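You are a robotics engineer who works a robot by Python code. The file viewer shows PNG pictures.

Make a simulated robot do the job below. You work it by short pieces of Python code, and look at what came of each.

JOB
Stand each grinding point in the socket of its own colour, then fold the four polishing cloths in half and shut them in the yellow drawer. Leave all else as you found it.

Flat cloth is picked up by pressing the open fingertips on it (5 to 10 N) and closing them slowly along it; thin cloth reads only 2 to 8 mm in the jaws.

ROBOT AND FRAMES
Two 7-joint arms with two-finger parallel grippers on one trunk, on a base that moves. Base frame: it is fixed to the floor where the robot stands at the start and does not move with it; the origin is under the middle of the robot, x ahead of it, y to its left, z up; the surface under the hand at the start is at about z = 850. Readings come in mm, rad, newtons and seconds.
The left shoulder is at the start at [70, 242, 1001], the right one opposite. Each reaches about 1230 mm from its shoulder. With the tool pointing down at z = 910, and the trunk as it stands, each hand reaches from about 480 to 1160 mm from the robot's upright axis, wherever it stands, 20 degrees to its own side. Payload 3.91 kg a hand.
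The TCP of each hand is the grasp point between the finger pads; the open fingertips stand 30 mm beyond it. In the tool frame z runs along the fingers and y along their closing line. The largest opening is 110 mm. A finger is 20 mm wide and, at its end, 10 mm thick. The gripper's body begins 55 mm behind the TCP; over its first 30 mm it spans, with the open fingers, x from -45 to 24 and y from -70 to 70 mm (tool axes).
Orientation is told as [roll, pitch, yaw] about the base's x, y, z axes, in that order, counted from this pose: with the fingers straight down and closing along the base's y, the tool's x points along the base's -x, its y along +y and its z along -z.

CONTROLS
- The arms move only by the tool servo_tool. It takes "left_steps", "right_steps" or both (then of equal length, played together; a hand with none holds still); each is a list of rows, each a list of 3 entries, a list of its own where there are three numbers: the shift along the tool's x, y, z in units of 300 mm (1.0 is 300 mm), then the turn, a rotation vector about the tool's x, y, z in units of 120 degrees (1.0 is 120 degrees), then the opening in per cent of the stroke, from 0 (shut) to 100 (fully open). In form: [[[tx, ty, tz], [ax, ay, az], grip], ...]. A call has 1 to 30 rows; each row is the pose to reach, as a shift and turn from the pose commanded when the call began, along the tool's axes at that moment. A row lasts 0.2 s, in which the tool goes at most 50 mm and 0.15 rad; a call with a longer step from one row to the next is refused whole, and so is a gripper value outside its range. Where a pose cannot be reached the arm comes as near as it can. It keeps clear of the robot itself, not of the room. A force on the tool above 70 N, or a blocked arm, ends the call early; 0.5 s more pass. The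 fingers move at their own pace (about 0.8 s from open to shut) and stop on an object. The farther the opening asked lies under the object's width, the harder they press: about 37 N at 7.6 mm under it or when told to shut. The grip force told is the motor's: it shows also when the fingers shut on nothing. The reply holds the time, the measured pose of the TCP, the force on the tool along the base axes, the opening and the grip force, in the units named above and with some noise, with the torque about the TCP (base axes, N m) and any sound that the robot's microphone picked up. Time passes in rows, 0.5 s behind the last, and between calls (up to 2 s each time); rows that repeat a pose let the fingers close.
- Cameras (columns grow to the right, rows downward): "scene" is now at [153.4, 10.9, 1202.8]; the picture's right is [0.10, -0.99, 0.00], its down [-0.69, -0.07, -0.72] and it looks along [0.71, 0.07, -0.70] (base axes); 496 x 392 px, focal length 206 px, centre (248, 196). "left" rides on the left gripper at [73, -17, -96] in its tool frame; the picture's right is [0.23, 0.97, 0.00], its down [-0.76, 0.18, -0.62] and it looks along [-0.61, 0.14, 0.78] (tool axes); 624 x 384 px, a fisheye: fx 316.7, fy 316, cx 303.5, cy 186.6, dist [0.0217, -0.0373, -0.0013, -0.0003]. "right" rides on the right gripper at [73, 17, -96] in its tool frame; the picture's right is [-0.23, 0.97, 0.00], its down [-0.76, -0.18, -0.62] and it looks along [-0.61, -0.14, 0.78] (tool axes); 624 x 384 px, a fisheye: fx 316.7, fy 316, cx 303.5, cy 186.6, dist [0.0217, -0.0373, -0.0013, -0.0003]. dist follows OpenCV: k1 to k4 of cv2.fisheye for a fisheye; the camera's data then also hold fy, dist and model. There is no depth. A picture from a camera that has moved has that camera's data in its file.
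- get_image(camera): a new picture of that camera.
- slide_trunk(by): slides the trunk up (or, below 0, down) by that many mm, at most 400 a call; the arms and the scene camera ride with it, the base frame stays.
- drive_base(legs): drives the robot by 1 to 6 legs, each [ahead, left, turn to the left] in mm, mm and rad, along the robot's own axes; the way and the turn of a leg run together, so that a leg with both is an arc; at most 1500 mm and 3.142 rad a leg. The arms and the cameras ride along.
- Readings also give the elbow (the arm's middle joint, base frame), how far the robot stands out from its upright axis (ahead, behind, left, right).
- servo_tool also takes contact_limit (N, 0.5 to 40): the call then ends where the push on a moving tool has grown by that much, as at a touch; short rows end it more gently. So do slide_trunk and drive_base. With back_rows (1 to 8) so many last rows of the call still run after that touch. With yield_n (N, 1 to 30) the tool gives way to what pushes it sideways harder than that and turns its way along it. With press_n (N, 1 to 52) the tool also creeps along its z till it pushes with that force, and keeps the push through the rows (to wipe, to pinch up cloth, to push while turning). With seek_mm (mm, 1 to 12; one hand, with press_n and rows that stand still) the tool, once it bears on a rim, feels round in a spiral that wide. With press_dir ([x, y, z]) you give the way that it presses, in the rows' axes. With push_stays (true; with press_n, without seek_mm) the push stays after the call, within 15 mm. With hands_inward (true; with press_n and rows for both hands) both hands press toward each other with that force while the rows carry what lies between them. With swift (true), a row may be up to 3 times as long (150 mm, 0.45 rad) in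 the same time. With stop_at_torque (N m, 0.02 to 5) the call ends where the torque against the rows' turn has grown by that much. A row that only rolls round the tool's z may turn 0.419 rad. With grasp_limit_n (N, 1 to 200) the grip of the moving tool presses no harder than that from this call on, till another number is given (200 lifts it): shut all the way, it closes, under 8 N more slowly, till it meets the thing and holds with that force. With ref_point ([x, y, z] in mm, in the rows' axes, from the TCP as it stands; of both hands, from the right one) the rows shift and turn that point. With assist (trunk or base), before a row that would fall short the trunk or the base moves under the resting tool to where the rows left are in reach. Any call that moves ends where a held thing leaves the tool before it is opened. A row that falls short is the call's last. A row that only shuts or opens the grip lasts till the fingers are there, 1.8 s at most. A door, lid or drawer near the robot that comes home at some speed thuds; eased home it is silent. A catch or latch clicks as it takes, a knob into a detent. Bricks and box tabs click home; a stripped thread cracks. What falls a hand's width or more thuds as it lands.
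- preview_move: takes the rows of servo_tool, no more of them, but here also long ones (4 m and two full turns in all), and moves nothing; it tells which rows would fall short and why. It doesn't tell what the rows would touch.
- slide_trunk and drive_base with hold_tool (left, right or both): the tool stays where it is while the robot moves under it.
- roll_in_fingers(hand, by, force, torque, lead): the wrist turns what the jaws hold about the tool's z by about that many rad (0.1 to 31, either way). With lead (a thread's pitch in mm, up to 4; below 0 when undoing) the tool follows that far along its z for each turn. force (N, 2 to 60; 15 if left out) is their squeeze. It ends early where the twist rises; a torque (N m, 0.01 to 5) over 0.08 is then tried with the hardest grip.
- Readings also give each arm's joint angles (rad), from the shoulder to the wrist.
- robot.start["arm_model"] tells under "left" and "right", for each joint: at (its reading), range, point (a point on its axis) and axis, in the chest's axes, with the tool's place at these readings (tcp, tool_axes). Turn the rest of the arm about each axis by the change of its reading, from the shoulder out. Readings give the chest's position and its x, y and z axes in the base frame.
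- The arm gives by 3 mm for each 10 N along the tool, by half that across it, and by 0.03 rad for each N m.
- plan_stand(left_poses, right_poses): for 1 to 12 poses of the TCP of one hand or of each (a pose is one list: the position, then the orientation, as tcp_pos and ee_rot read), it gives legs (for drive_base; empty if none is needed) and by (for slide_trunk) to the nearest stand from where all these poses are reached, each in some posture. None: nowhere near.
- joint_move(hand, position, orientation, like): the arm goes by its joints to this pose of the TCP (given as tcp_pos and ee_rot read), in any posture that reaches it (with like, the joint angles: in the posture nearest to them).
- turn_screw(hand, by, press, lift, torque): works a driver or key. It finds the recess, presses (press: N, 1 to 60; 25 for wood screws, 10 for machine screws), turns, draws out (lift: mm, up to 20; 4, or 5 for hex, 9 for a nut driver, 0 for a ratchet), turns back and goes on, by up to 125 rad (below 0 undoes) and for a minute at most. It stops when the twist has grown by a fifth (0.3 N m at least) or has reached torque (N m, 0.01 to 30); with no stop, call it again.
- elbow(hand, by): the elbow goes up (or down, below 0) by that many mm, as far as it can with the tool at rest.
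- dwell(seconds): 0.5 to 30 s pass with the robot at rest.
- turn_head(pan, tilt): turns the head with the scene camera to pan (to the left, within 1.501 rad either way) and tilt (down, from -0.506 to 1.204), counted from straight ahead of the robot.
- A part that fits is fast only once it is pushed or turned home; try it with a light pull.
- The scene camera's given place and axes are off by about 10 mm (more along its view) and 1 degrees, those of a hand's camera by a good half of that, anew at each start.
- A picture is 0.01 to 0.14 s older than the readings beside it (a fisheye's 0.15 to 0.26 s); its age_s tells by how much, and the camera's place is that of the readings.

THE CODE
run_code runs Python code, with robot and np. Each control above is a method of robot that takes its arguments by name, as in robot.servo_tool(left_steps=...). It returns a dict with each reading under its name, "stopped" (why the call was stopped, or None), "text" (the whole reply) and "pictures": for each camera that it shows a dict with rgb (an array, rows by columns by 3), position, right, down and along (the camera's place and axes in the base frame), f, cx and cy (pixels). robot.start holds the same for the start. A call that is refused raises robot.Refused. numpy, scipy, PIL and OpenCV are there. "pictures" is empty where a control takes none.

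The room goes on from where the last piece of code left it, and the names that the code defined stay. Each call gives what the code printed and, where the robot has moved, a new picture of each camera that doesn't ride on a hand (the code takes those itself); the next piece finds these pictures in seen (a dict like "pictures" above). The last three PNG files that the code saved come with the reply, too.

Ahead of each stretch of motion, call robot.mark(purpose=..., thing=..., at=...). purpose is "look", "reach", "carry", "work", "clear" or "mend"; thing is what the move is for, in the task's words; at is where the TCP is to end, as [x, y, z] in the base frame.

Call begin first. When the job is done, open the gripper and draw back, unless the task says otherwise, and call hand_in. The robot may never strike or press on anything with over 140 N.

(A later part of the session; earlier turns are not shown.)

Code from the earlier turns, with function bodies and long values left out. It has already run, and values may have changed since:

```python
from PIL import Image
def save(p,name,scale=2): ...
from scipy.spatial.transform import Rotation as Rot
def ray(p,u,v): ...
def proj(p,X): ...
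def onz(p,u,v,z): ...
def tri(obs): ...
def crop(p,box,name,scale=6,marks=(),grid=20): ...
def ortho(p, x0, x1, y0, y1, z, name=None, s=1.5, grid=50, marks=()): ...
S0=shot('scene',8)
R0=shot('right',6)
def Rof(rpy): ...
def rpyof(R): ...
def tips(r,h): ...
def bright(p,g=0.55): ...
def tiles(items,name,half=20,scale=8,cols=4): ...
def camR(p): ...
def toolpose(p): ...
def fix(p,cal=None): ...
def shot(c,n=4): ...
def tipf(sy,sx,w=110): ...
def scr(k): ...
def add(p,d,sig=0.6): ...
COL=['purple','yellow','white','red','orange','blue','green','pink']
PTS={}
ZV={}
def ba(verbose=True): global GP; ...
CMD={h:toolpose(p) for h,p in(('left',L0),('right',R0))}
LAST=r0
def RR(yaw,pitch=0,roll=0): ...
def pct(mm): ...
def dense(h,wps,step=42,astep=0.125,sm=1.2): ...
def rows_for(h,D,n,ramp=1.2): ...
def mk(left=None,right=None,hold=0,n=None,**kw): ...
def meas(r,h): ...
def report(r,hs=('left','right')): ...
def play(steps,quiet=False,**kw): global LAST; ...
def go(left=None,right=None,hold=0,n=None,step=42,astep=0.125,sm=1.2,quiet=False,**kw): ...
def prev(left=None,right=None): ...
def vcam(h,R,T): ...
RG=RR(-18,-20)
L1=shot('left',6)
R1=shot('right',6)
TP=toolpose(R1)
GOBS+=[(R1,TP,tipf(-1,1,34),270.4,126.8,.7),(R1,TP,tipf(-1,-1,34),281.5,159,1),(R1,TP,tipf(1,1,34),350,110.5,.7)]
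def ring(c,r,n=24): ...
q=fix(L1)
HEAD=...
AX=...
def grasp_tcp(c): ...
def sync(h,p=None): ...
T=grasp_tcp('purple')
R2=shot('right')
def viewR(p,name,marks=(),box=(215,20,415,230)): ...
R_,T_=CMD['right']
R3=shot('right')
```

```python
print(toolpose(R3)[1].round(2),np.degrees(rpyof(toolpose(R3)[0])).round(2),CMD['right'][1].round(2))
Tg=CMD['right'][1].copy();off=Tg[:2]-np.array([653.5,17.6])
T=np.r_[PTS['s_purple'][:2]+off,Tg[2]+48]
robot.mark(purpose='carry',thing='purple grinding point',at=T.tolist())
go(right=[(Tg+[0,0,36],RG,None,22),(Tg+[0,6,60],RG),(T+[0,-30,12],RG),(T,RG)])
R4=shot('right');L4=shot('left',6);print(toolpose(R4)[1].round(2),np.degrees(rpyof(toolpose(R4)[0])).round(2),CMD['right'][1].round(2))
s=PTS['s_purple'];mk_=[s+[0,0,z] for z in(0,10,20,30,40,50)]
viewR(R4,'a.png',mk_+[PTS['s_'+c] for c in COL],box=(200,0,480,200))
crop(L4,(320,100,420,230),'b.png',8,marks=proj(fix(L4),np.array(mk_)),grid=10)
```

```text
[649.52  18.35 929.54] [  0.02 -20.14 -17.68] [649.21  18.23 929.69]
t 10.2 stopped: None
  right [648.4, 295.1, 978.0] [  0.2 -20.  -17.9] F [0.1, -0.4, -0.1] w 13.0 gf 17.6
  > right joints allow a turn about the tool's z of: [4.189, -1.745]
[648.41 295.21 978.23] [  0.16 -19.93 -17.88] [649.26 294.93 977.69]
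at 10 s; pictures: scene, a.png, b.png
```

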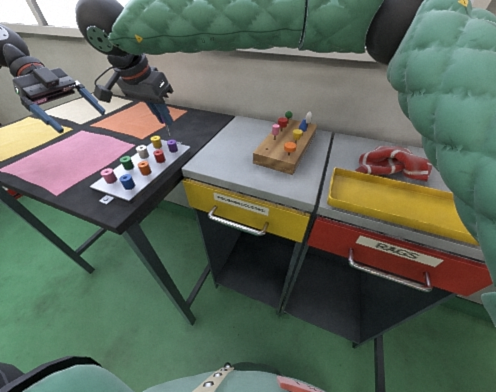

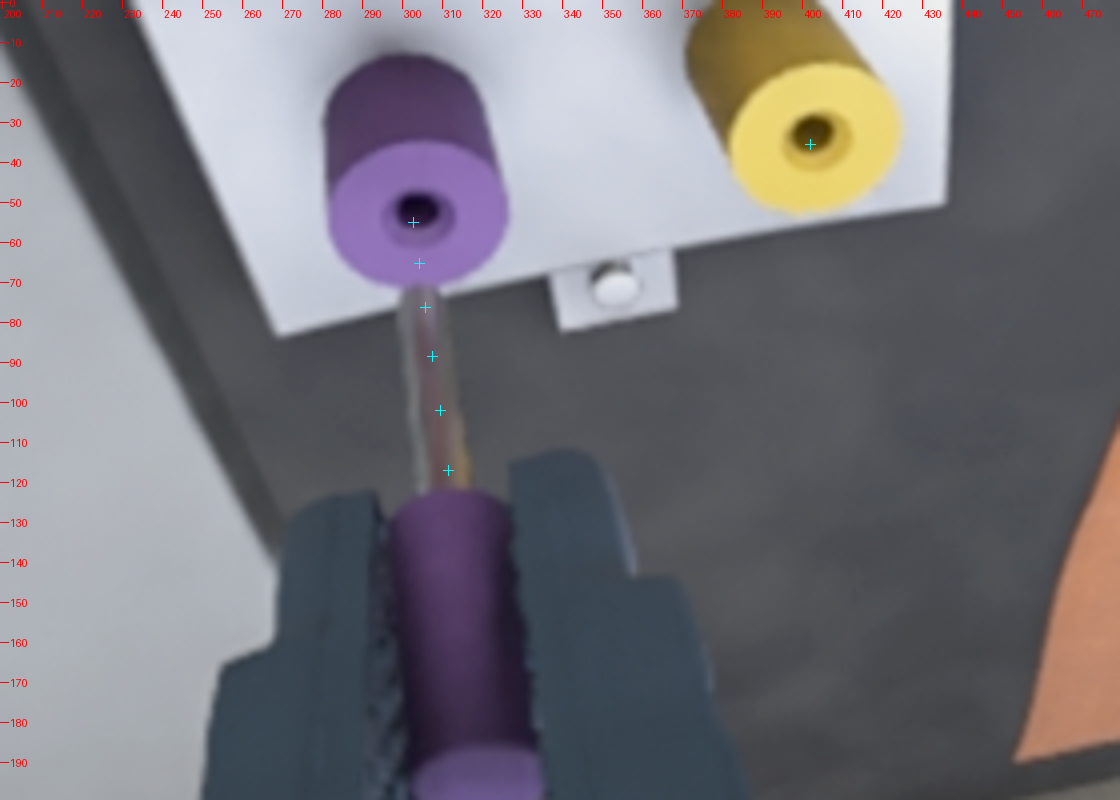

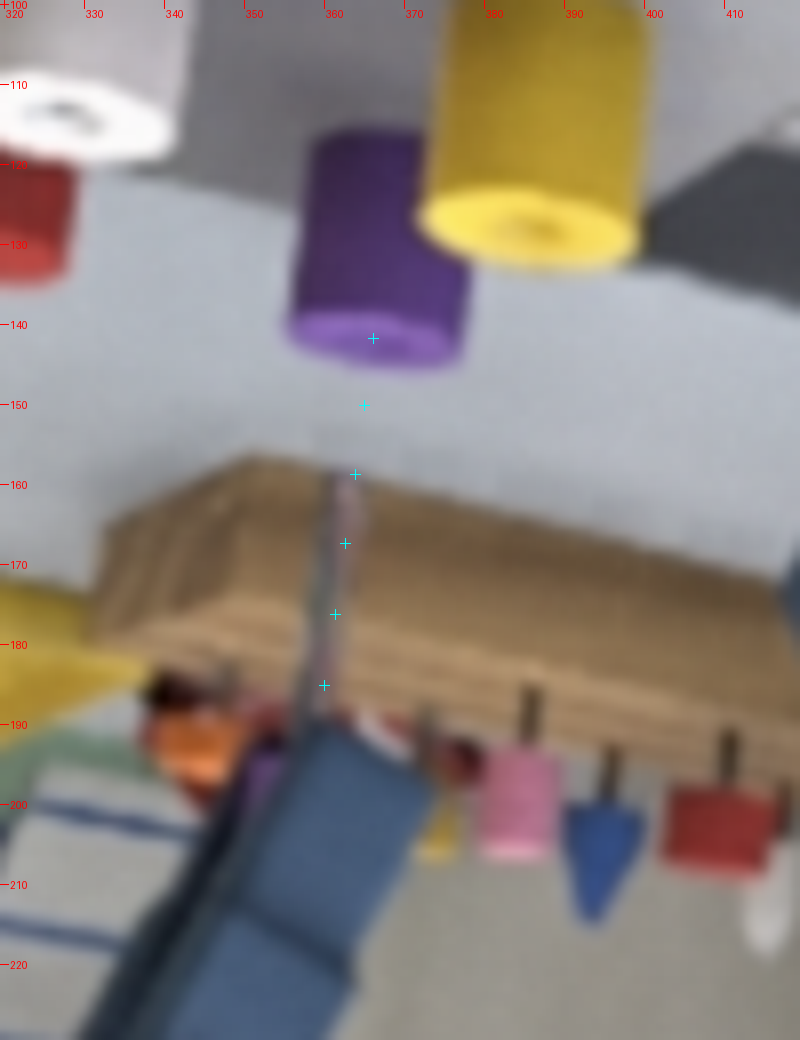

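```python
def corr(Rp,Lp,sr,sl,tr,tl):
    a,b=fix(Rp),fix(Lp);S,e1=tri([(a,*sr),(b,*sl)]);Tp,e2=tri([(a,*tr),(b,*tl)])
    print('socket',S.round(1),e1,'tip',Tp.round(1),e2);return S-Tp
d=corr(R4,L4,(304.2,53.3),(366.4,141.8),(304.3,73.8),(362.7,158.2));print(d)
T0=CMD['right'][1].copy();T1=T0+[d[0],d[1],0]
robot.mark(purpose='carry',thing='purple grinding point',at=(T1+[0,0,d[2]-28]).tolist())
r=go(right=[(T1+[0,0,-8],RG,None,5),(T1+[0,0,d[2]-18],RG,None,5),(T1+[0,0,d[2]-33],RG,None,2.5)],contact_limit=5)
R5=shot('right');L5=shot('left',6);print(toolpose(R5)[1].round(2),'depth',T0[2]+d[2]-toolpose(R5)[1][2])
viewR(R5,'a.png',box=(200,0,480,220))
crop(L5,(320,100,420,230),'b.png',8,grid=10)
```

```text
socket [653.4 295.5 892.2] [array([0.2, 0.7]), array([-0.3, -0.3])] tip [652.1 294.3 911.6] [array([0.1, 0.2]), array([-0.1, -0.1])]
[  1.30257023   1.18967501 -19.37187692]
t 13.6 stopped: stopped in row 15 (right hand): the force on the tool changed by as much as was asked; the commanded pose now lies on the row's line, as far along as the tool got
  right [649.8, 296.3, 931.6] [  0.1 -19.9 -17.9] F [-0.2, -0.4, 0.0] w 13.0 gf 17.7
  > right joints allow a turn about the tool's z of: [4.189, -1.745]
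  > stopped in row 15 (right hand): the force on the tool changed by as much as was asked; the commanded pose now lies on the row's line, as far along as the tool got
[649.93 296.26 931.65] depth 26.66412755360068
at 14 s; pictures: scene, a.png, b.png
```

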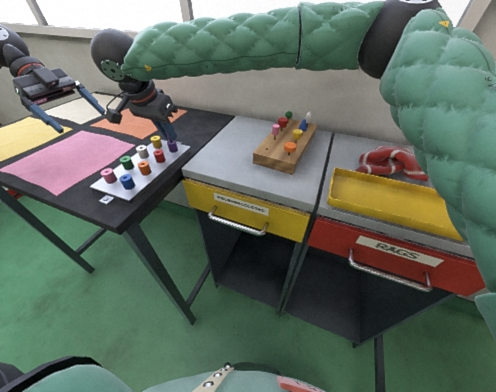

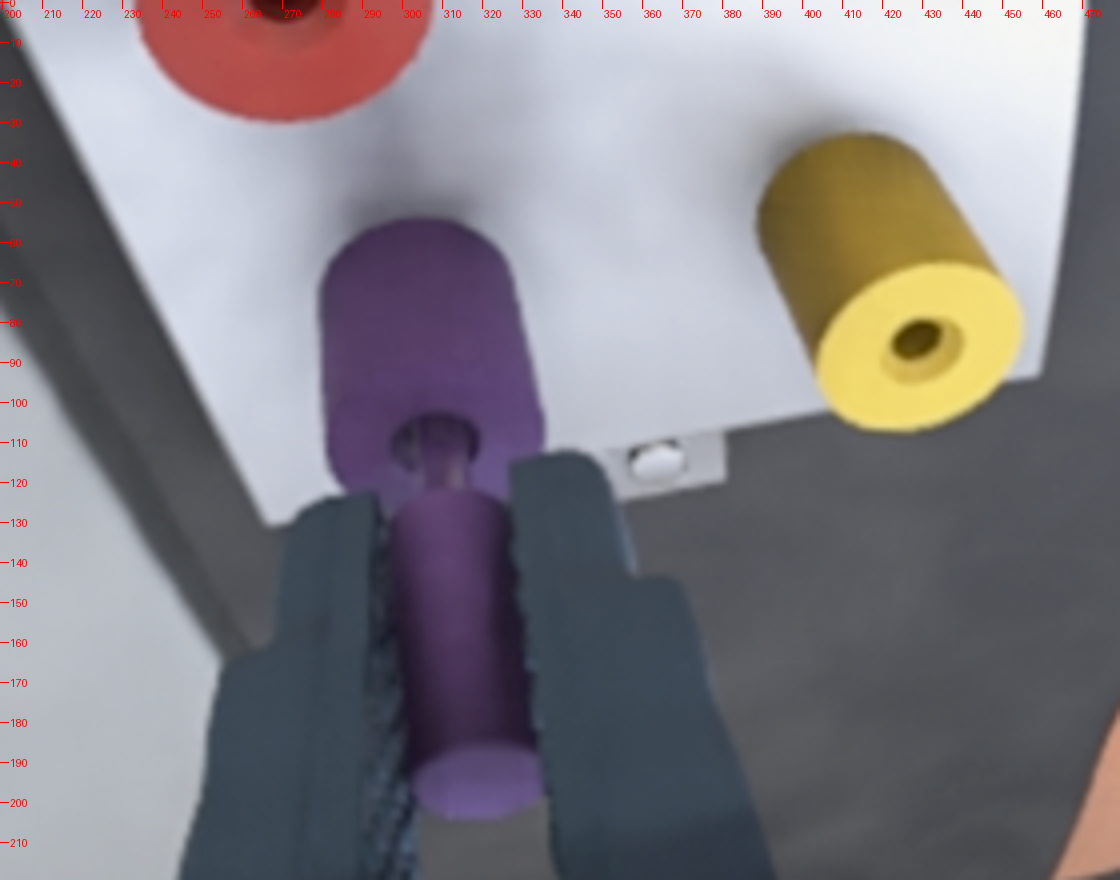

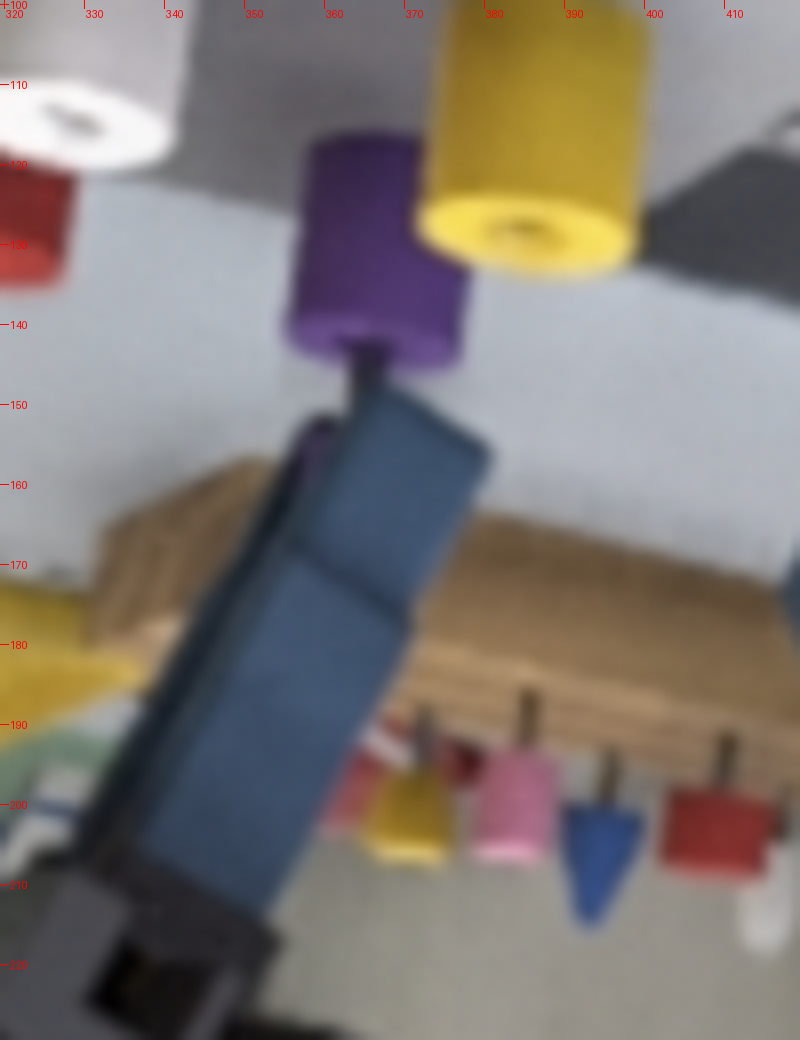

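```python
add(R4,dict(s_purple=(304.2,53.3),s_yellow=(403.5,34)));add(R5,dict(s_purple=(308.2,110.3),s_yellow=(429.8,86.5)))
ba(False);print({k:PTS[k].round(1).tolist() for k in PTS if k[0] in 'shc'})
AX.update(red=(PTS['h_red'][:2]+PTS['t_red'][:2])/2+[0,.5])
def to_next(c,prevc):
    # let go, rise, travel and come down round the next head
    R_,T_=CMD['right'];G=grasp_tcp(c);o1=pct(HEAD[prevc][0]+14);o2=pct(HEAD[c][0]+18)
    robot.mark(purpose='clear',thing=prevc+' grinding point',at=(T_+[0,0,50]).tolist())
    go(right=[(T_,R_,o1)],n=1,quiet=True)
    robot.mark(purpose='reach',thing=c+' grinding point',at=G.tolist())
    zt=992;dv=G-T_;dv[2]=0;dv/=np.linalg.norm(dv)
    go(right=[(np.r_[T_[:2],zt-12],RG,o1,30),(np.r_[T_[:2],zt]+dv*25,RG,o1),(np.r_[G[:2],zt]-dv*25,RG,o2),(np.r_[G[:2],zt-12],RG),(G,RG,None,24)],sm=0.9)
    p=shot('right');print(toolpose(p)[1].round(2),np.degrees(rpyof(toolpose(p)[0])).round(2),'cmd',CMD['right'][1].round(2))
    Rt,Tt=toolpose(p)
    # marks: the plane midway between the pads, along the vertical through the expected axis
    a=np.r_[AX[c],0];y=Rt[:,1];mk_=[]
    for z in(886,903.5,915,925,935):
        X=a+[0,0,z];mk_.append(X-y*((X-Tt)@y))
    viewR(p,'a.png',mk_);return p
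Rn=to_next('red','purple')
Ln=shot('left');crop(Ln,(180,60,440,230),'b.png',4)
```

```text
{'h_orange': [630.6, -43.1, 885.7], 'h_pink': [709.7, -4.4, 885.7], 'h_purple': [653.6, 17.6, 885.7], 'h_red': [765.4, -25.2, 885.7], 'h_white': [798.4, -107.3, 885.7], 'h_yellow': [686.6, -65.1, 885.7], 's_blue': [487.9, 343.0, 892.0], 's_green': [559.3, 382.2, 892.0], 's_orange': [543.1, 326.8, 892.0], 's_pink': [504.3, 398.5, 892.0], 's_purple': [653.6, 294.7, 892.0], 's_red': [599.0, 310.6, 892.0], 's_white': [614.9, 365.7, 892.0], 's_yellow': [669.7, 349.7, 892.0], 'c_green': [819.6, -46.5, 915.6], 'h_blue': [741.7, -86.8, 885.7]}
t 17.6 stopped: None
  right [758.8, -23.2, 930.1] [  0.2 -20.3 -17.9] F [0.1, 0.0, 0.2] w 47.0 gf 0.0
  > right joints allow a turn about the tool's z of: [4.538, -1.396]
[758.92 -23.2  930.19] [  0.16 -20.3  -17.88] cmd [759.48 -23.24 929.69]
at 18 s; pictures: scene, a.png, b.png
```

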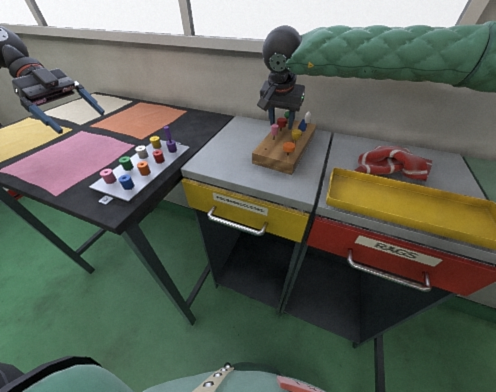

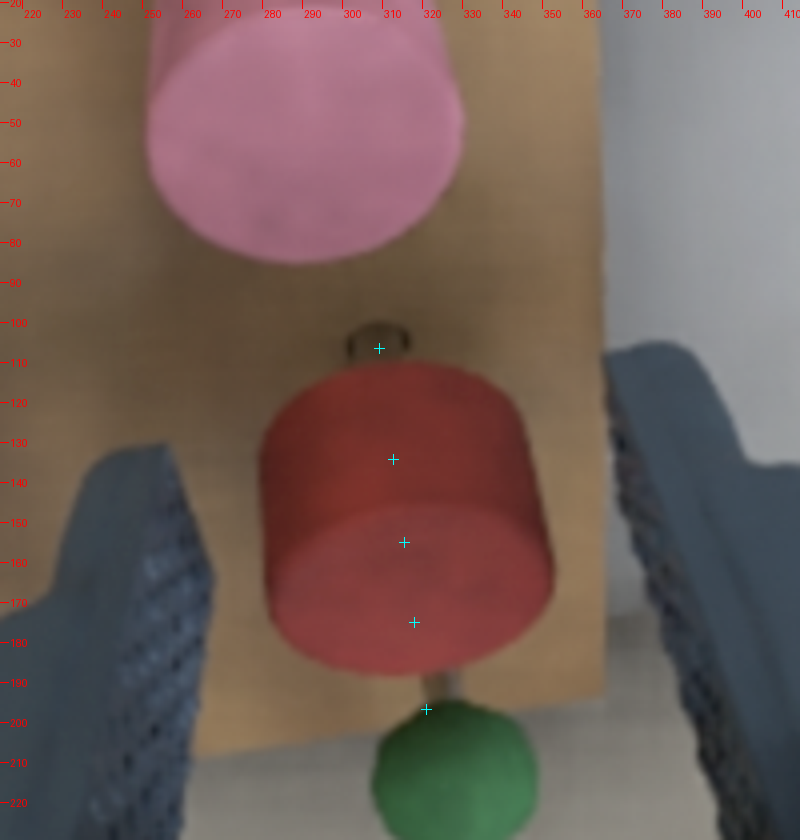

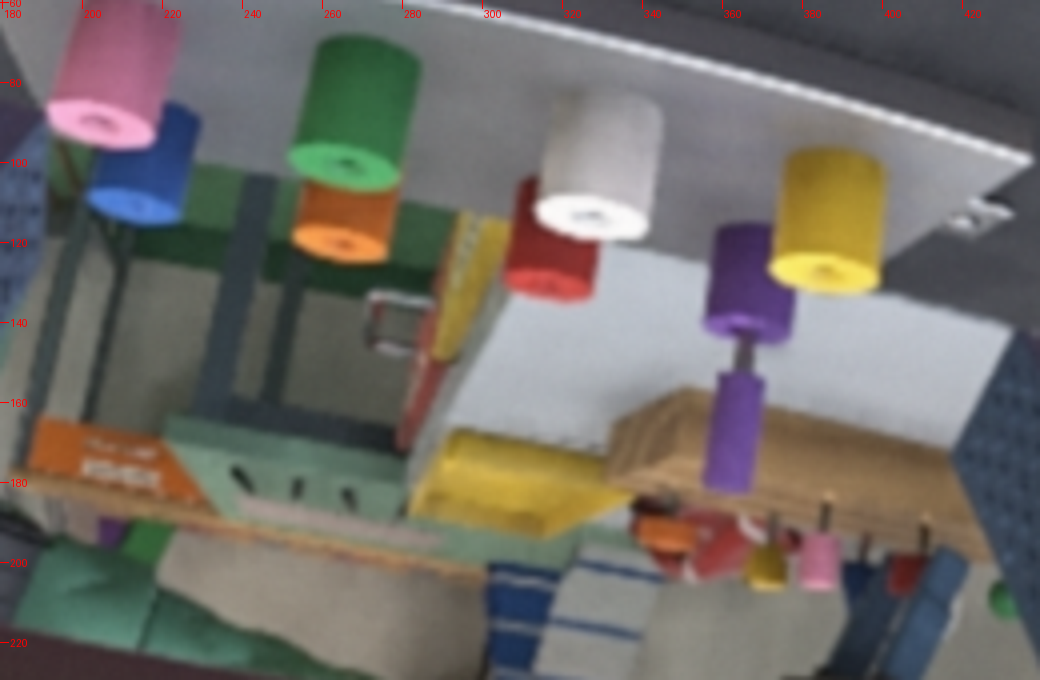

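```python
TOP=dict(purple=936,pink=929,red=923,orange=917,yellow=927,green=929,blue=940,white=938)
WHERE={c:np.array(AX[c],float) for c in COL};WHERE['purple']=PTS['s_purple'][:2]
BIAS=np.array([0.6,0.2])
def carry(c,adj=(0,0,0)):
    global Tg,Rc,Lc
    R_,T_=CMD['right'];T_=T_+adj
    robot.mark(purpose='reach',thing=c+' grinding point',at=T_.tolist())
    r=go(right=[(T_,R_,0)],n=1,grasp_limit_n=20)
    if r['right_gripper_width']<5: print('no grip');return
    Tg=CMD['right'][1].copy();off=(grasp_tcp(c)[:2]-np.array(AX[c]));s=PTS['s_'+c]
    T=np.r_[s[:2]+off+BIAS,Tg[2]+41];a=WHERE[c];b=s[:2];dv=np.r_[(b-a)/np.linalg.norm(b-a),0]
    def need(lo,hi):
        lift=56
        for k in COL:
            if k==c: continue
            t=np.clip((WHERE[k]-a)@(b-a)/((b-a)@(b-a)),0,1)
            if lo<=t<=hi and np.linalg.norm(a+t*(b-a)-WHERE[k])<HEAD[k][0]/2+14: lift=max(lift,TOP[k]+14-863.5)
        return lift
    l1,l2=need(0,.5),need(.5,1);print('lift',l1,l2)
    robot.mark(purpose='carry',thing=c+' grinding point',at=T.tolist())
    go(right=[(Tg+[0,0,34],RG,None,24),(Tg+[0,0,l1-8],RG),(Tg+[0,0,l1]+dv*18,RG),(np.r_[T[:2],Tg[2]+l2]-dv*22,RG),(T,RG,None,22)],sm=0.8)
    WHERE[c]=b
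    Rc=shot('right');Lc=shot('left',6);print(toolpose(Rc)[1].round(2),CMD['right'][1].round(2))
    mk_=np.array([s+[0,0,z] for z in(0,12,24,36)]);ur=proj(fix(Rc),mk_);ul=proj(fix(Lc),mk_);print('R',ur.round(1).tolist(),'L',ul.round(1).tolist())
    u,v=ur[1].astype(int);crop(bright(Rc,.8),(u-45,v-45,u+45,v+55),'/tmp/1.png',8,marks=ur,grid=10)
    u,v=ul[1].astype(int);crop(Lc,(u-25,v-22,u+25,v+28),'/tmp/2.png',16,marks=ul,grid=5)
    A=np.hstack([np.array(Image.open('/tmp/1.png')),np.array(Image.open('/tmp/2.png'))]);os.remove('/tmp/1.png');os.remove('/tmp/2.png');Image.fromarray(A).save('a.png')
import os
carry('red')
```

```text
t 18.9 stopped: None
  right [759.9, -23.0, 929.9] [ -0.2 -20.2 -17.8] F [0.2, 0.6, 0.1] w 28.6 gf 18.0
  > right joints allow a turn about the tool's z of: [4.538, -1.396]
lift 56 56
t 21.9 stopped: None
  right [594.0, 312.1, 970.4] [  0.1 -20.1 -18. ] F [-0.1, -0.2, -0.2] w 28.6 gf 18.0
  > right joints allow a turn about the tool's z of: [4.014, -1.745]
[594.08 312.22 970.47] [593.87 312.7  970.69]
R [[302.8, 62.3], [304.6, 75.6], [306.7, 90.6], [308.9, 107.3]] L [[317.0, 130.8], [315.2, 141.2], [313.4, 151.7], [311.5, 162.4]]
at 22 s; pictures: scene, a.png
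```

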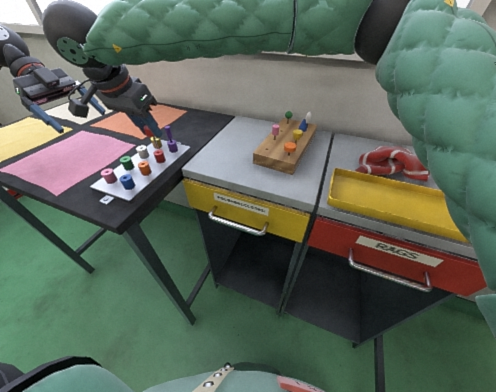

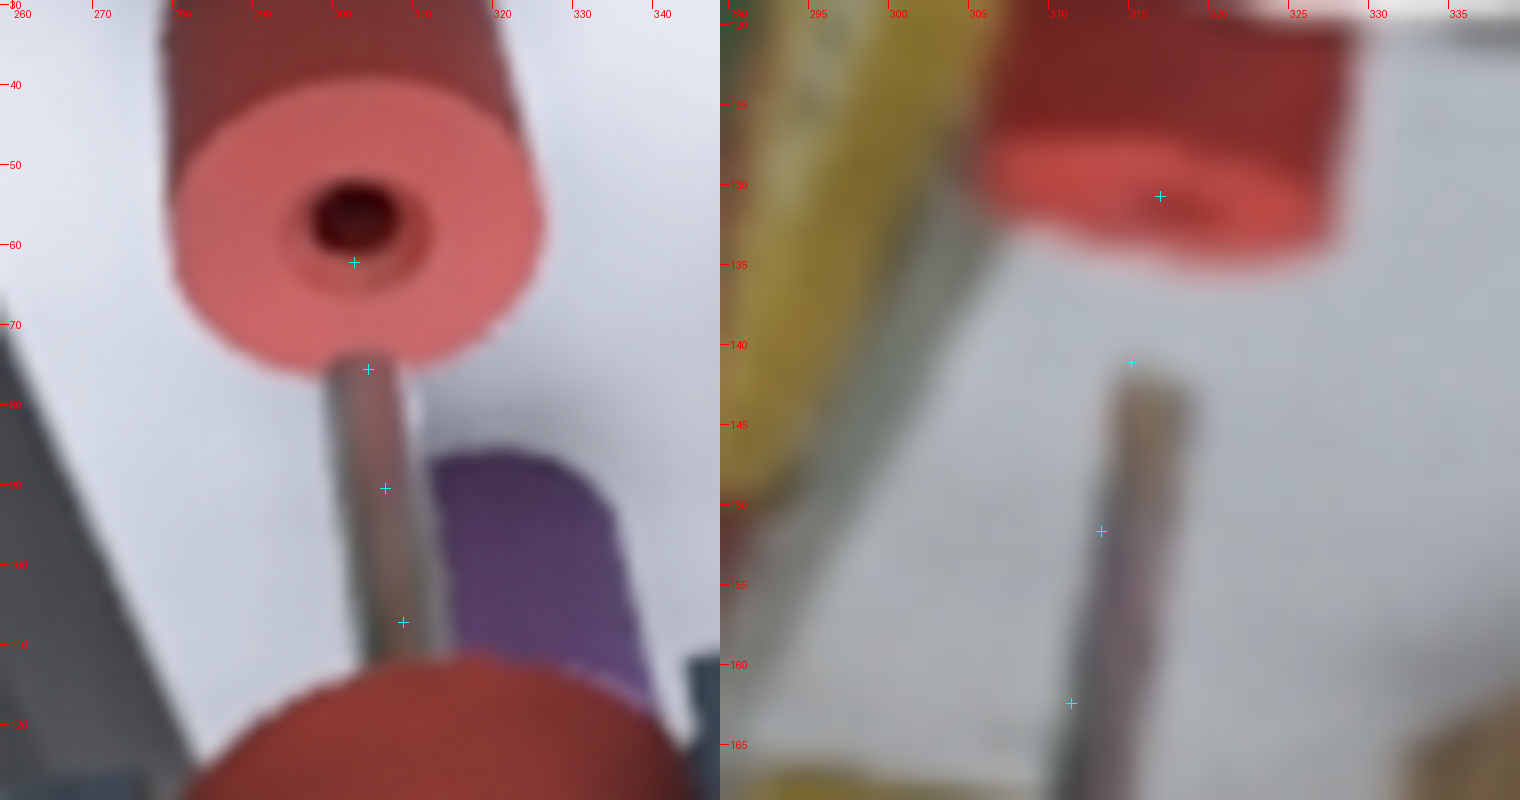

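```python
def insert(c,sr,sl,tr,tl):
    d=corr(Rc,Lc,sr,sl,tr,tl);print('corr',d.round(2))
    T0=CMD['right'][1].copy();T1=T0+[d[0],d[1],0];end=np.r_[T1[:2],Tg[2]-1.5]
    robot.mark(purpose='carry',thing=c+' grinding point',at=end.tolist())
    r=go(right=[(T1+[0,0,-5],RG,None,4.5),(end+[0,0,7],RG,None,5),(end,RG,None,2.5)],contact_limit=5,sm=0.6)
    p=shot('right');z=toolpose(p)[1][2];print('seat above grasp height',round(z-Tg[2],1))
    viewR(p,'b.png',box=(220,30,400,220))
    return z-Tg[2]<4
ok=insert('red',(303.1,58.5),(316.9,131),(303.6,76.3),(316.6,142.0))
if ok:
    AX['orange']=(PTS['h_orange'][:2]+PTS['t_orange'][:2])/2+[0,.4];print(AX['orange'])
    Rn=to_next('orange','red')
```

```text
socket [598.2 311.5 891.8] [array([0.3, 1.9]), array([-0.7, -0.7])] tip [600.  309.6 903.9] [array([0.2, 1.3]), array([-0.4, -0.5])]
corr [ -1.76   1.91 -12.14]
t 23.5 stopped: stopped in row 6 (right hand): the force on the tool changed by as much as was asked; the commanded pose now lies on the row's line, as far along as the tool got
  right [592.0, 314.9, 957.4] [  0.  -20.1 -17.9] F [0.3, -0.9, 0.1] w 28.6 gf 17.9
  > right joints allow a turn about the tool's z of: [4.014, -1.92]
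  > stopped in row 6 (right hand): the force on the tool changed by as much as was asked; the commanded pose now lies on the row's line, as far along as the tool got
seat above grasp height 27.8
at 24 s; pictures: scene, b.png
```

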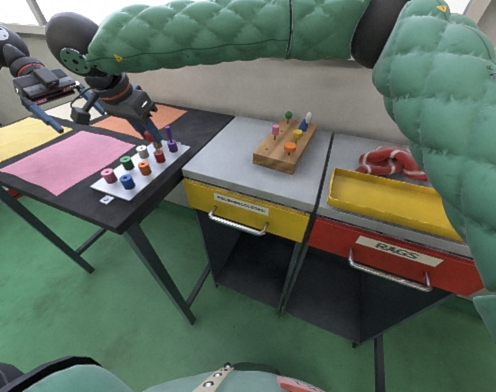

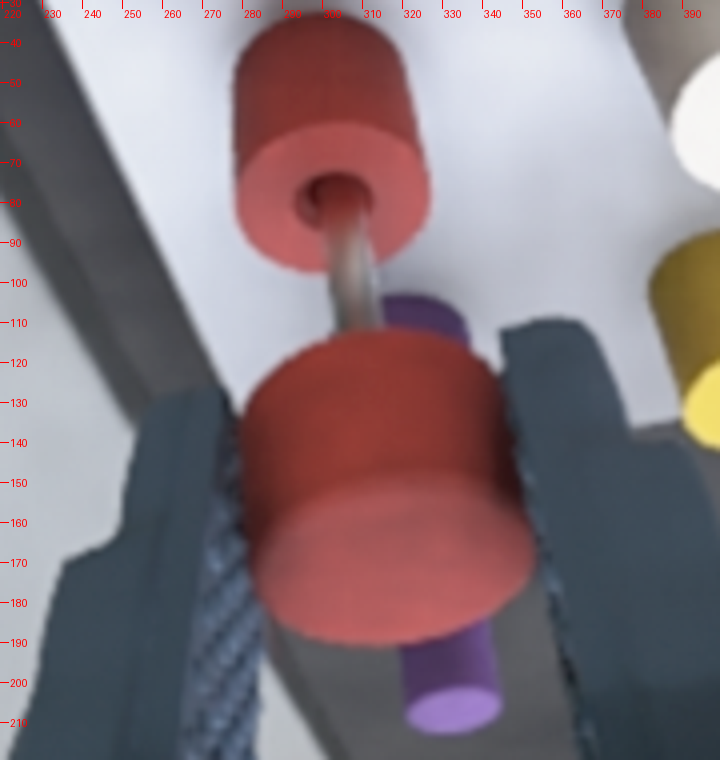

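```python
def look(c):
    global Rc,Lc
    s=PTS['s_'+c];Rc=shot('right',6);Lc=shot('left',8);print(toolpose(Rc)[1].round(2),CMD['right'][1].round(2))
    mk_=np.array([s+[0,0,z] for z in(0,12,24,36)]);ur=proj(fix(Rc),mk_);ul=proj(fix(Lc),mk_);print('R',ur.round(1).tolist(),'L',ul.round(1).tolist())
    u,v=ur[0].astype(int);crop(bright(Rc,.8),(u-30,v-32,u+30,v+34),'/tmp/1.png',12,marks=ur,grid=5)
    u,v=ul[1].astype(int);crop(Lc,(u-22,v-20,u+22,v+24),'/tmp/2.png',18,marks=ul,grid=5)
    A=np.hstack([np.array(Image.open('/tmp/1.png')),np.array(Image.open('/tmp/2.png'))]);os.remove('/tmp/1.png');os.remove('/tmp/2.png');Image.fromarray(A).save('a.png')
look('red')
```

```text
[592.21 314.99 957.5 ] [592.  314.9 957.4]
R [[302.2, 81.3], [304.1, 96.4], [306.1, 113.3], [308.4, 132.3]] L [[317.2, 130.9], [315.4, 141.2], [313.6, 151.8], [311.7, 162.5]]
at 24 s; pictures: a.png
```

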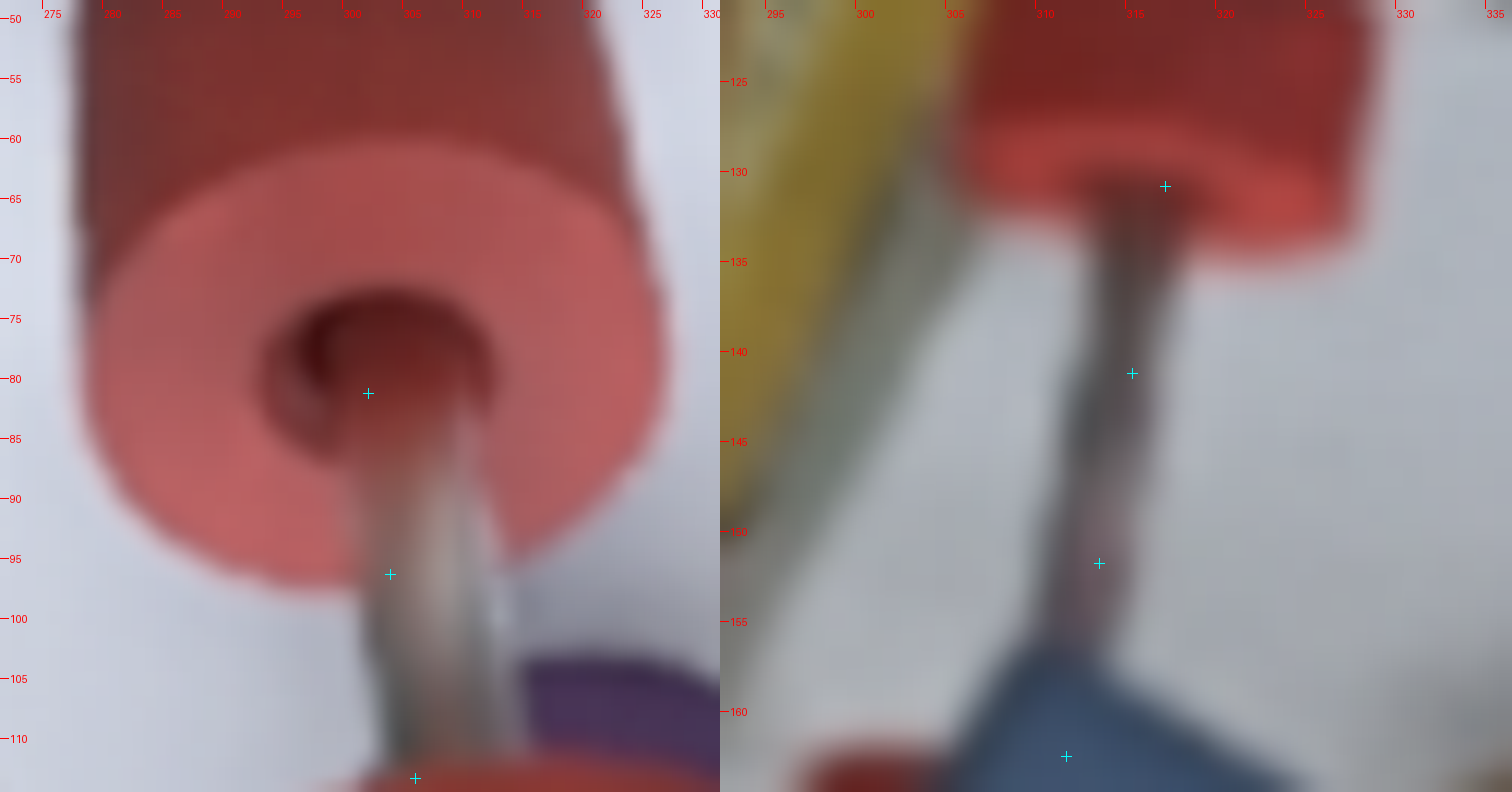

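```python
U=np.array([np.cos(np.radians(-17)),np.sin(np.radians(-17)),0]);V=np.array([-U[1],U[0],0])
def nudge(c,du,dv):
    T0=CMD['right'][1].copy();T1=T0+du*U+dv*V;end=np.r_[T1[:2],Tg[2]-1.5]
    r=go(right=[(T1,RG,None,1),(end+[0,0,7],RG,None,4),(end,RG,None,2.5)],contact_limit=6,sm=0.4)
    p=shot('right');z=toolpose(p)[1][2];print('seat above grasp height',round(z-Tg[2],1))
    viewR(p,'b.png',box=(220,30,400,220))
    return z-Tg[2]<4
ok=nudge('red',0.6,-0.9)
if ok:
    AX['orange']=(PTS['h_orange'][:2]+PTS['t_orange'][:2])/2+[0,.4];print(AX['orange'])
    Rn=to_next('orange','red')
```

```text
t 26.5 stopped: stopped in row 11 (right hand): the force on the tool changed by as much as was asked; the commanded pose now lies on the row's line, as far along as the tool got
  right [592.6, 313.3, 931.8] [  0.1 -20.  -17.9] F [-0.1, 0.0, -0.2] w 28.6 gf 18.4
  > right joints allow a turn about the tool's z of: [4.014, -1.92]
  > stopped in row 11 (right hand): the force on the tool changed by as much as was asked; the commanded pose now lies on the row's line, as far along as the tool got
seat above grasp height 2.1
[630.58263381 -42.61546394]
t 30.2 stopped: None
  right [622.0, -40.8, 929.5] [ -0.1 -19.9 -18.4] F [0.0, -0.2, 0.2] w 49.7 gf 0.0
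  > right joints allow a turn about the tool's z of: [4.189, -1.745]
[622.13 -40.82 929.56] [ -0.1  -19.9  -18.35] cmd [623.94 -40.46 929.19]
at 30 s; pictures: scene, b.png, a.png
```

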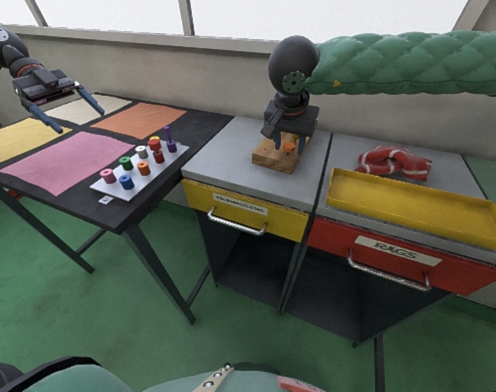

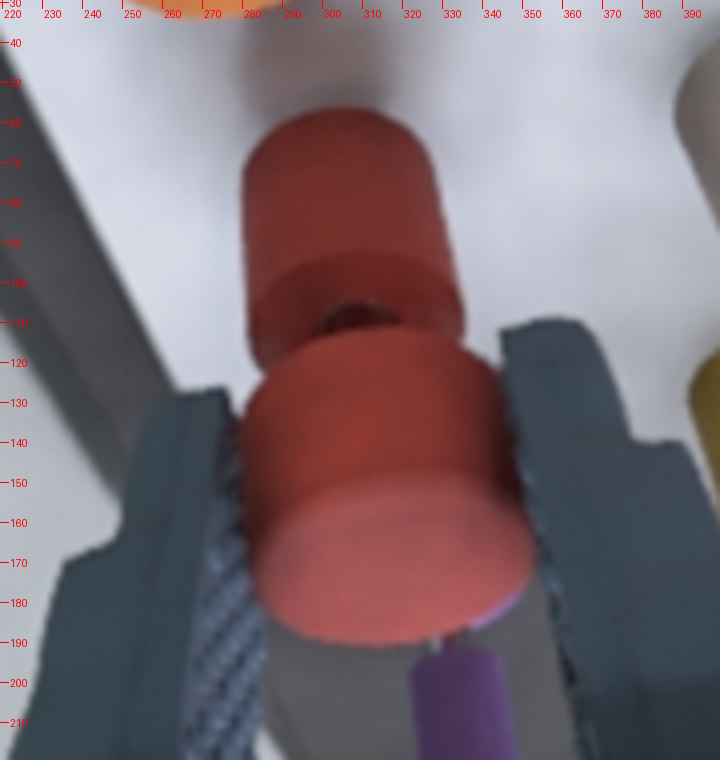

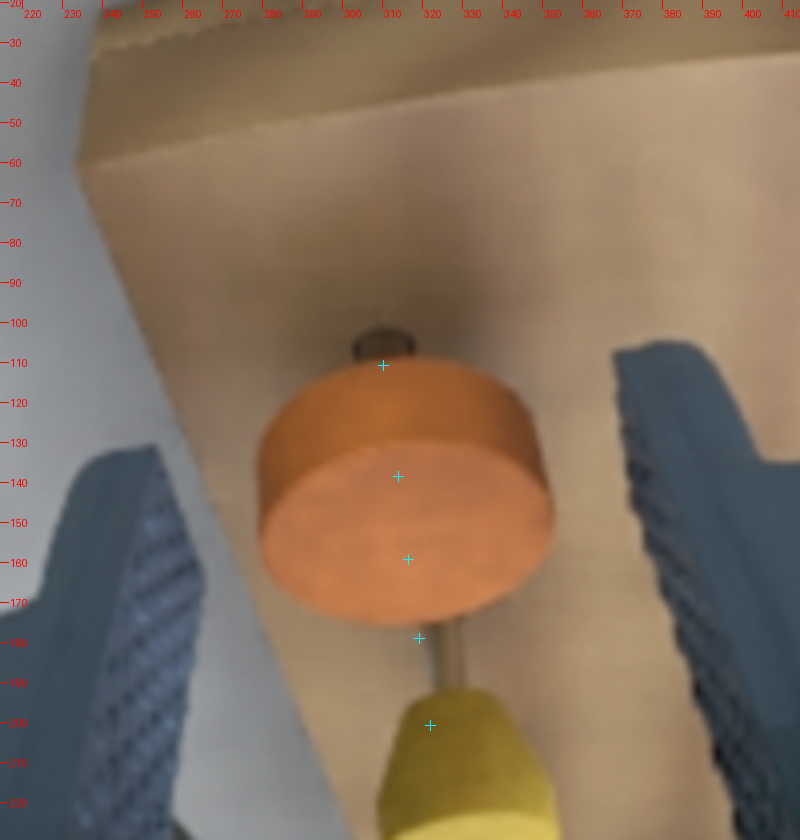

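```python
BIAS=np.array([-0.2,0.6])
carry('orange')
```

```text
t 31.8 stopped: None
  right [622.4, -40.4, 929.3] [ -0.3 -20.1 -18.3] F [0.0, -0.2, 0.1] w 30.4 gf 18.1
  > right joints allow a turn about the tool's z of: [4.189, -1.745]
lift 56 56
t 34.9 stopped: None
  right [536.1, 330.1, 969.5] [ -0.2 -20.1 -18.3] F [-0.1, -0.1, -0.1] w 30.4 gf 18.4
  > right joints allow a turn about the tool's z of: [4.014, -1.92]
[536.24 330.08 969.48] [536.27 329.59 970.19]
R [[302.9, 66.7], [304.7, 80.3], [306.6, 95.4], [308.7, 112.4]] L [[264.6, 120.2], [262.4, 130.6], [260.1, 141.2], [257.9, 152.0]]
at 35 s; pictures: scene, a.png
```

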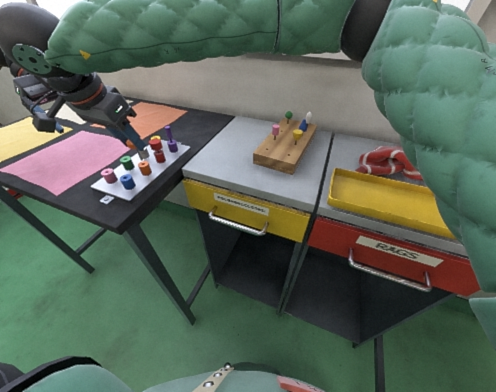

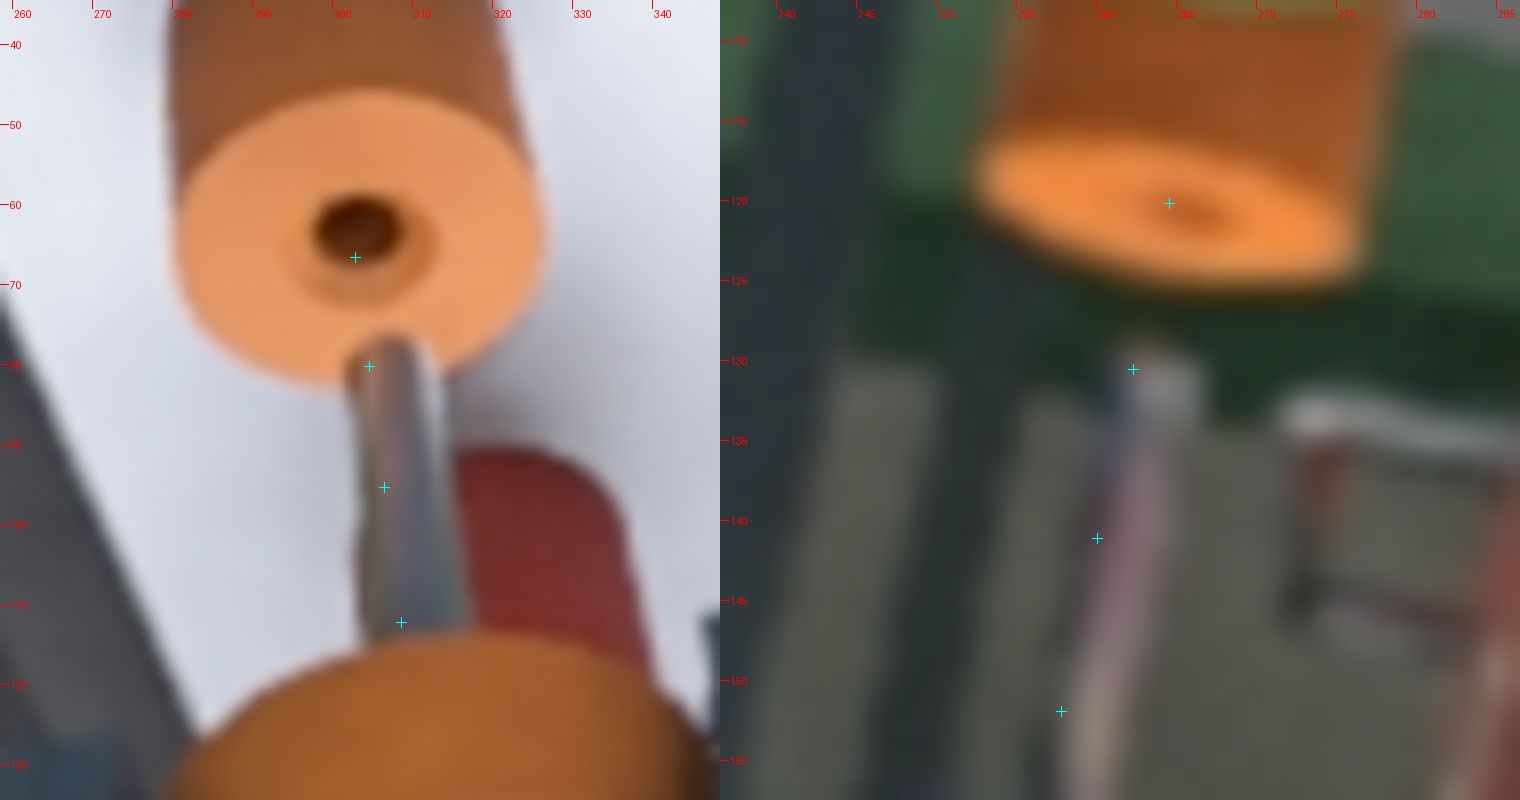

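```python
def insert(c,sr,sl,tr,tl):
    d=corr(Rc,Lc,sr,sl,tr,tl);print('corr',d.round(2))
    T0=CMD['right'][1].copy();e=toolpose(Rc)[1]-T0;T1=T0+[d[0]+e[0]*.4,d[1]+e[1]*.4,0];end=np.r_[T1[:2],Tg[2]-1.5]
    robot.mark(purpose='carry',thing=c+' grinding point',at=end.tolist())
    r=go(right=[(T1+[0,0,-4],RG,None,4),(end+[0,0,7],RG,None,5),(end,RG,None,2.5)],contact_limit=7,sm=0.6)
    p=shot('right');z=toolpose(p)[1][2];print('seat above grasp height',round(z-Tg[2],1))
    viewR(p,'b.png',box=(220,30,400,220))
    if z-Tg[2]>=4: look(c)
    return z-Tg[2]<4
ok=insert('orange',(303.3,65),(264.6,120.5),(307.1,80.2),(263.9,130.2))
if ok:
    AX['blue']=PTS['h_blue'][:2]+[0,.6]
    Rn=to_next('blue','orange')
```

```text
socket [542.8 327.2 892. ] [array([0. , 1.1]), array([-0.4, -0.4])] tip [544.7 327.5 903.3] [array([0. , 0.6]), array([-0.2, -0.3])]
corr [ -1.85  -0.23 -11.27]
t 37.9 stopped: stopped in row 12 (right hand): the force on the tool changed by as much as was asked; the commanded pose now lies on the row's line, as far along as the tool got
  right [534.4, 330.4, 931.3] [ -0.3 -20.1 -18.3] F [0.2, 0.2, 3.0] w 30.4 gf 18.1
  > right joints allow a turn about the tool's z of: [4.014, -1.92]
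  > stopped in row 12 (right hand): the force on the tool changed by as much as was asked; the commanded pose now lies on the row's line, as far along as the tool got
seat above grasp height 2.2
t 42.3 stopped: None
  right [735.8, -84.3, 922.7] [  0.1 -19.9 -17.9] F [0.1, -0.1, 0.2] w 41.6 gf 0.2
  > right joints allow a turn about the tool's z of: [4.538, -1.396]
[735.97 -84.33 922.73] [  0.07 -19.86 -17.9 ] cmd [734.92 -83.94 924.19]
at 42 s; pictures: scene, b.png, a.png
```

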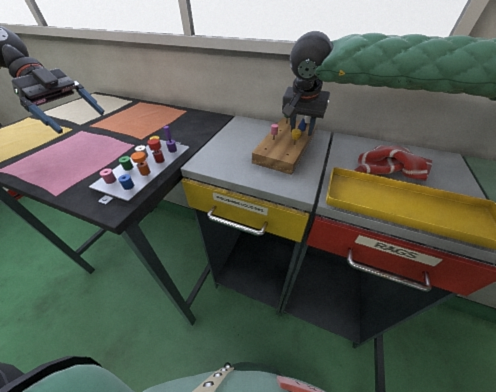

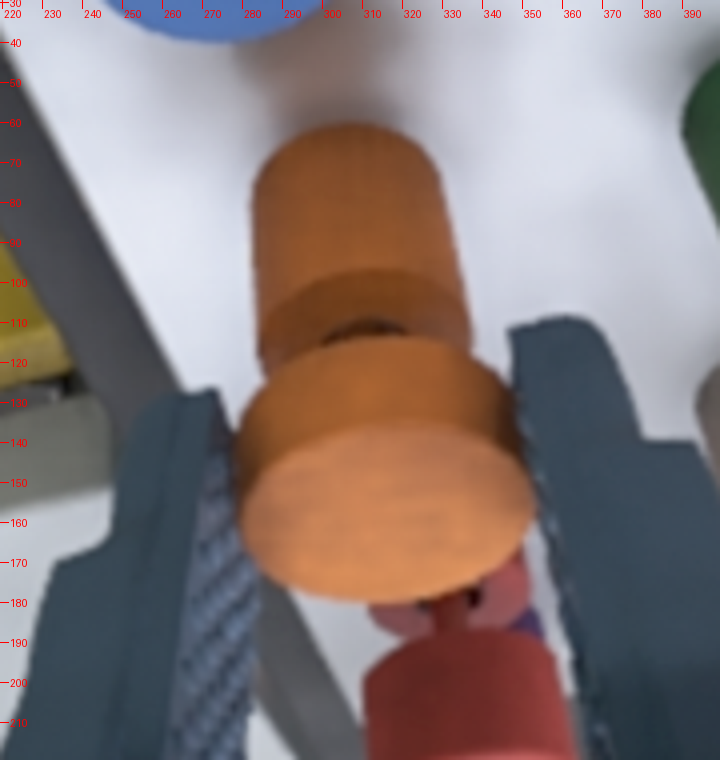

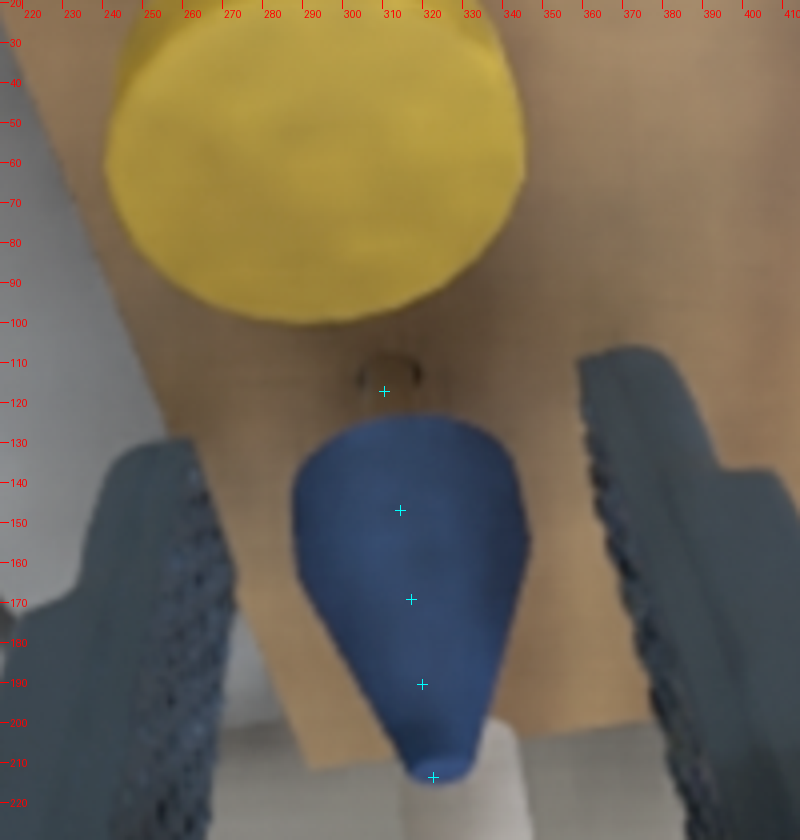

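```python
HEAD['blue']=(24,907,899)
BIAS=np.array([-0.6,0.2])
carry('blue',adj=0.6*V-1.0*U+[0,0,3.5])
```

```text
t 43.4 stopped: None
  right [734.5, -82.8, 925.6] [  0.  -20.2 -17.9] F [-0.2, -0.1, 0.2] w 23.9 gf 17.4
  > right joints allow a turn about the tool's z of: [4.538, -1.396]
lift 79.5 56
t 47.3 stopped: None
  right [479.8, 345.3, 968.1] [  0.1 -19.9 -17.9] F [-0.3, -0.2, 0.1] w 23.8 gf 17.9
  > right joints allow a turn about the tool's z of: [3.84, -2.094]
[480.01 345.41 968.23] [480.26 345.43 968.69]
R [[304.6, 69.2], [306.5, 82.8], [308.6, 98.1], [310.9, 115.1]] L [[213.2, 110.9], [210.6, 121.1], [208.0, 131.6], [205.4, 142.2]]
at 47 s; pictures: scene, a.png
```

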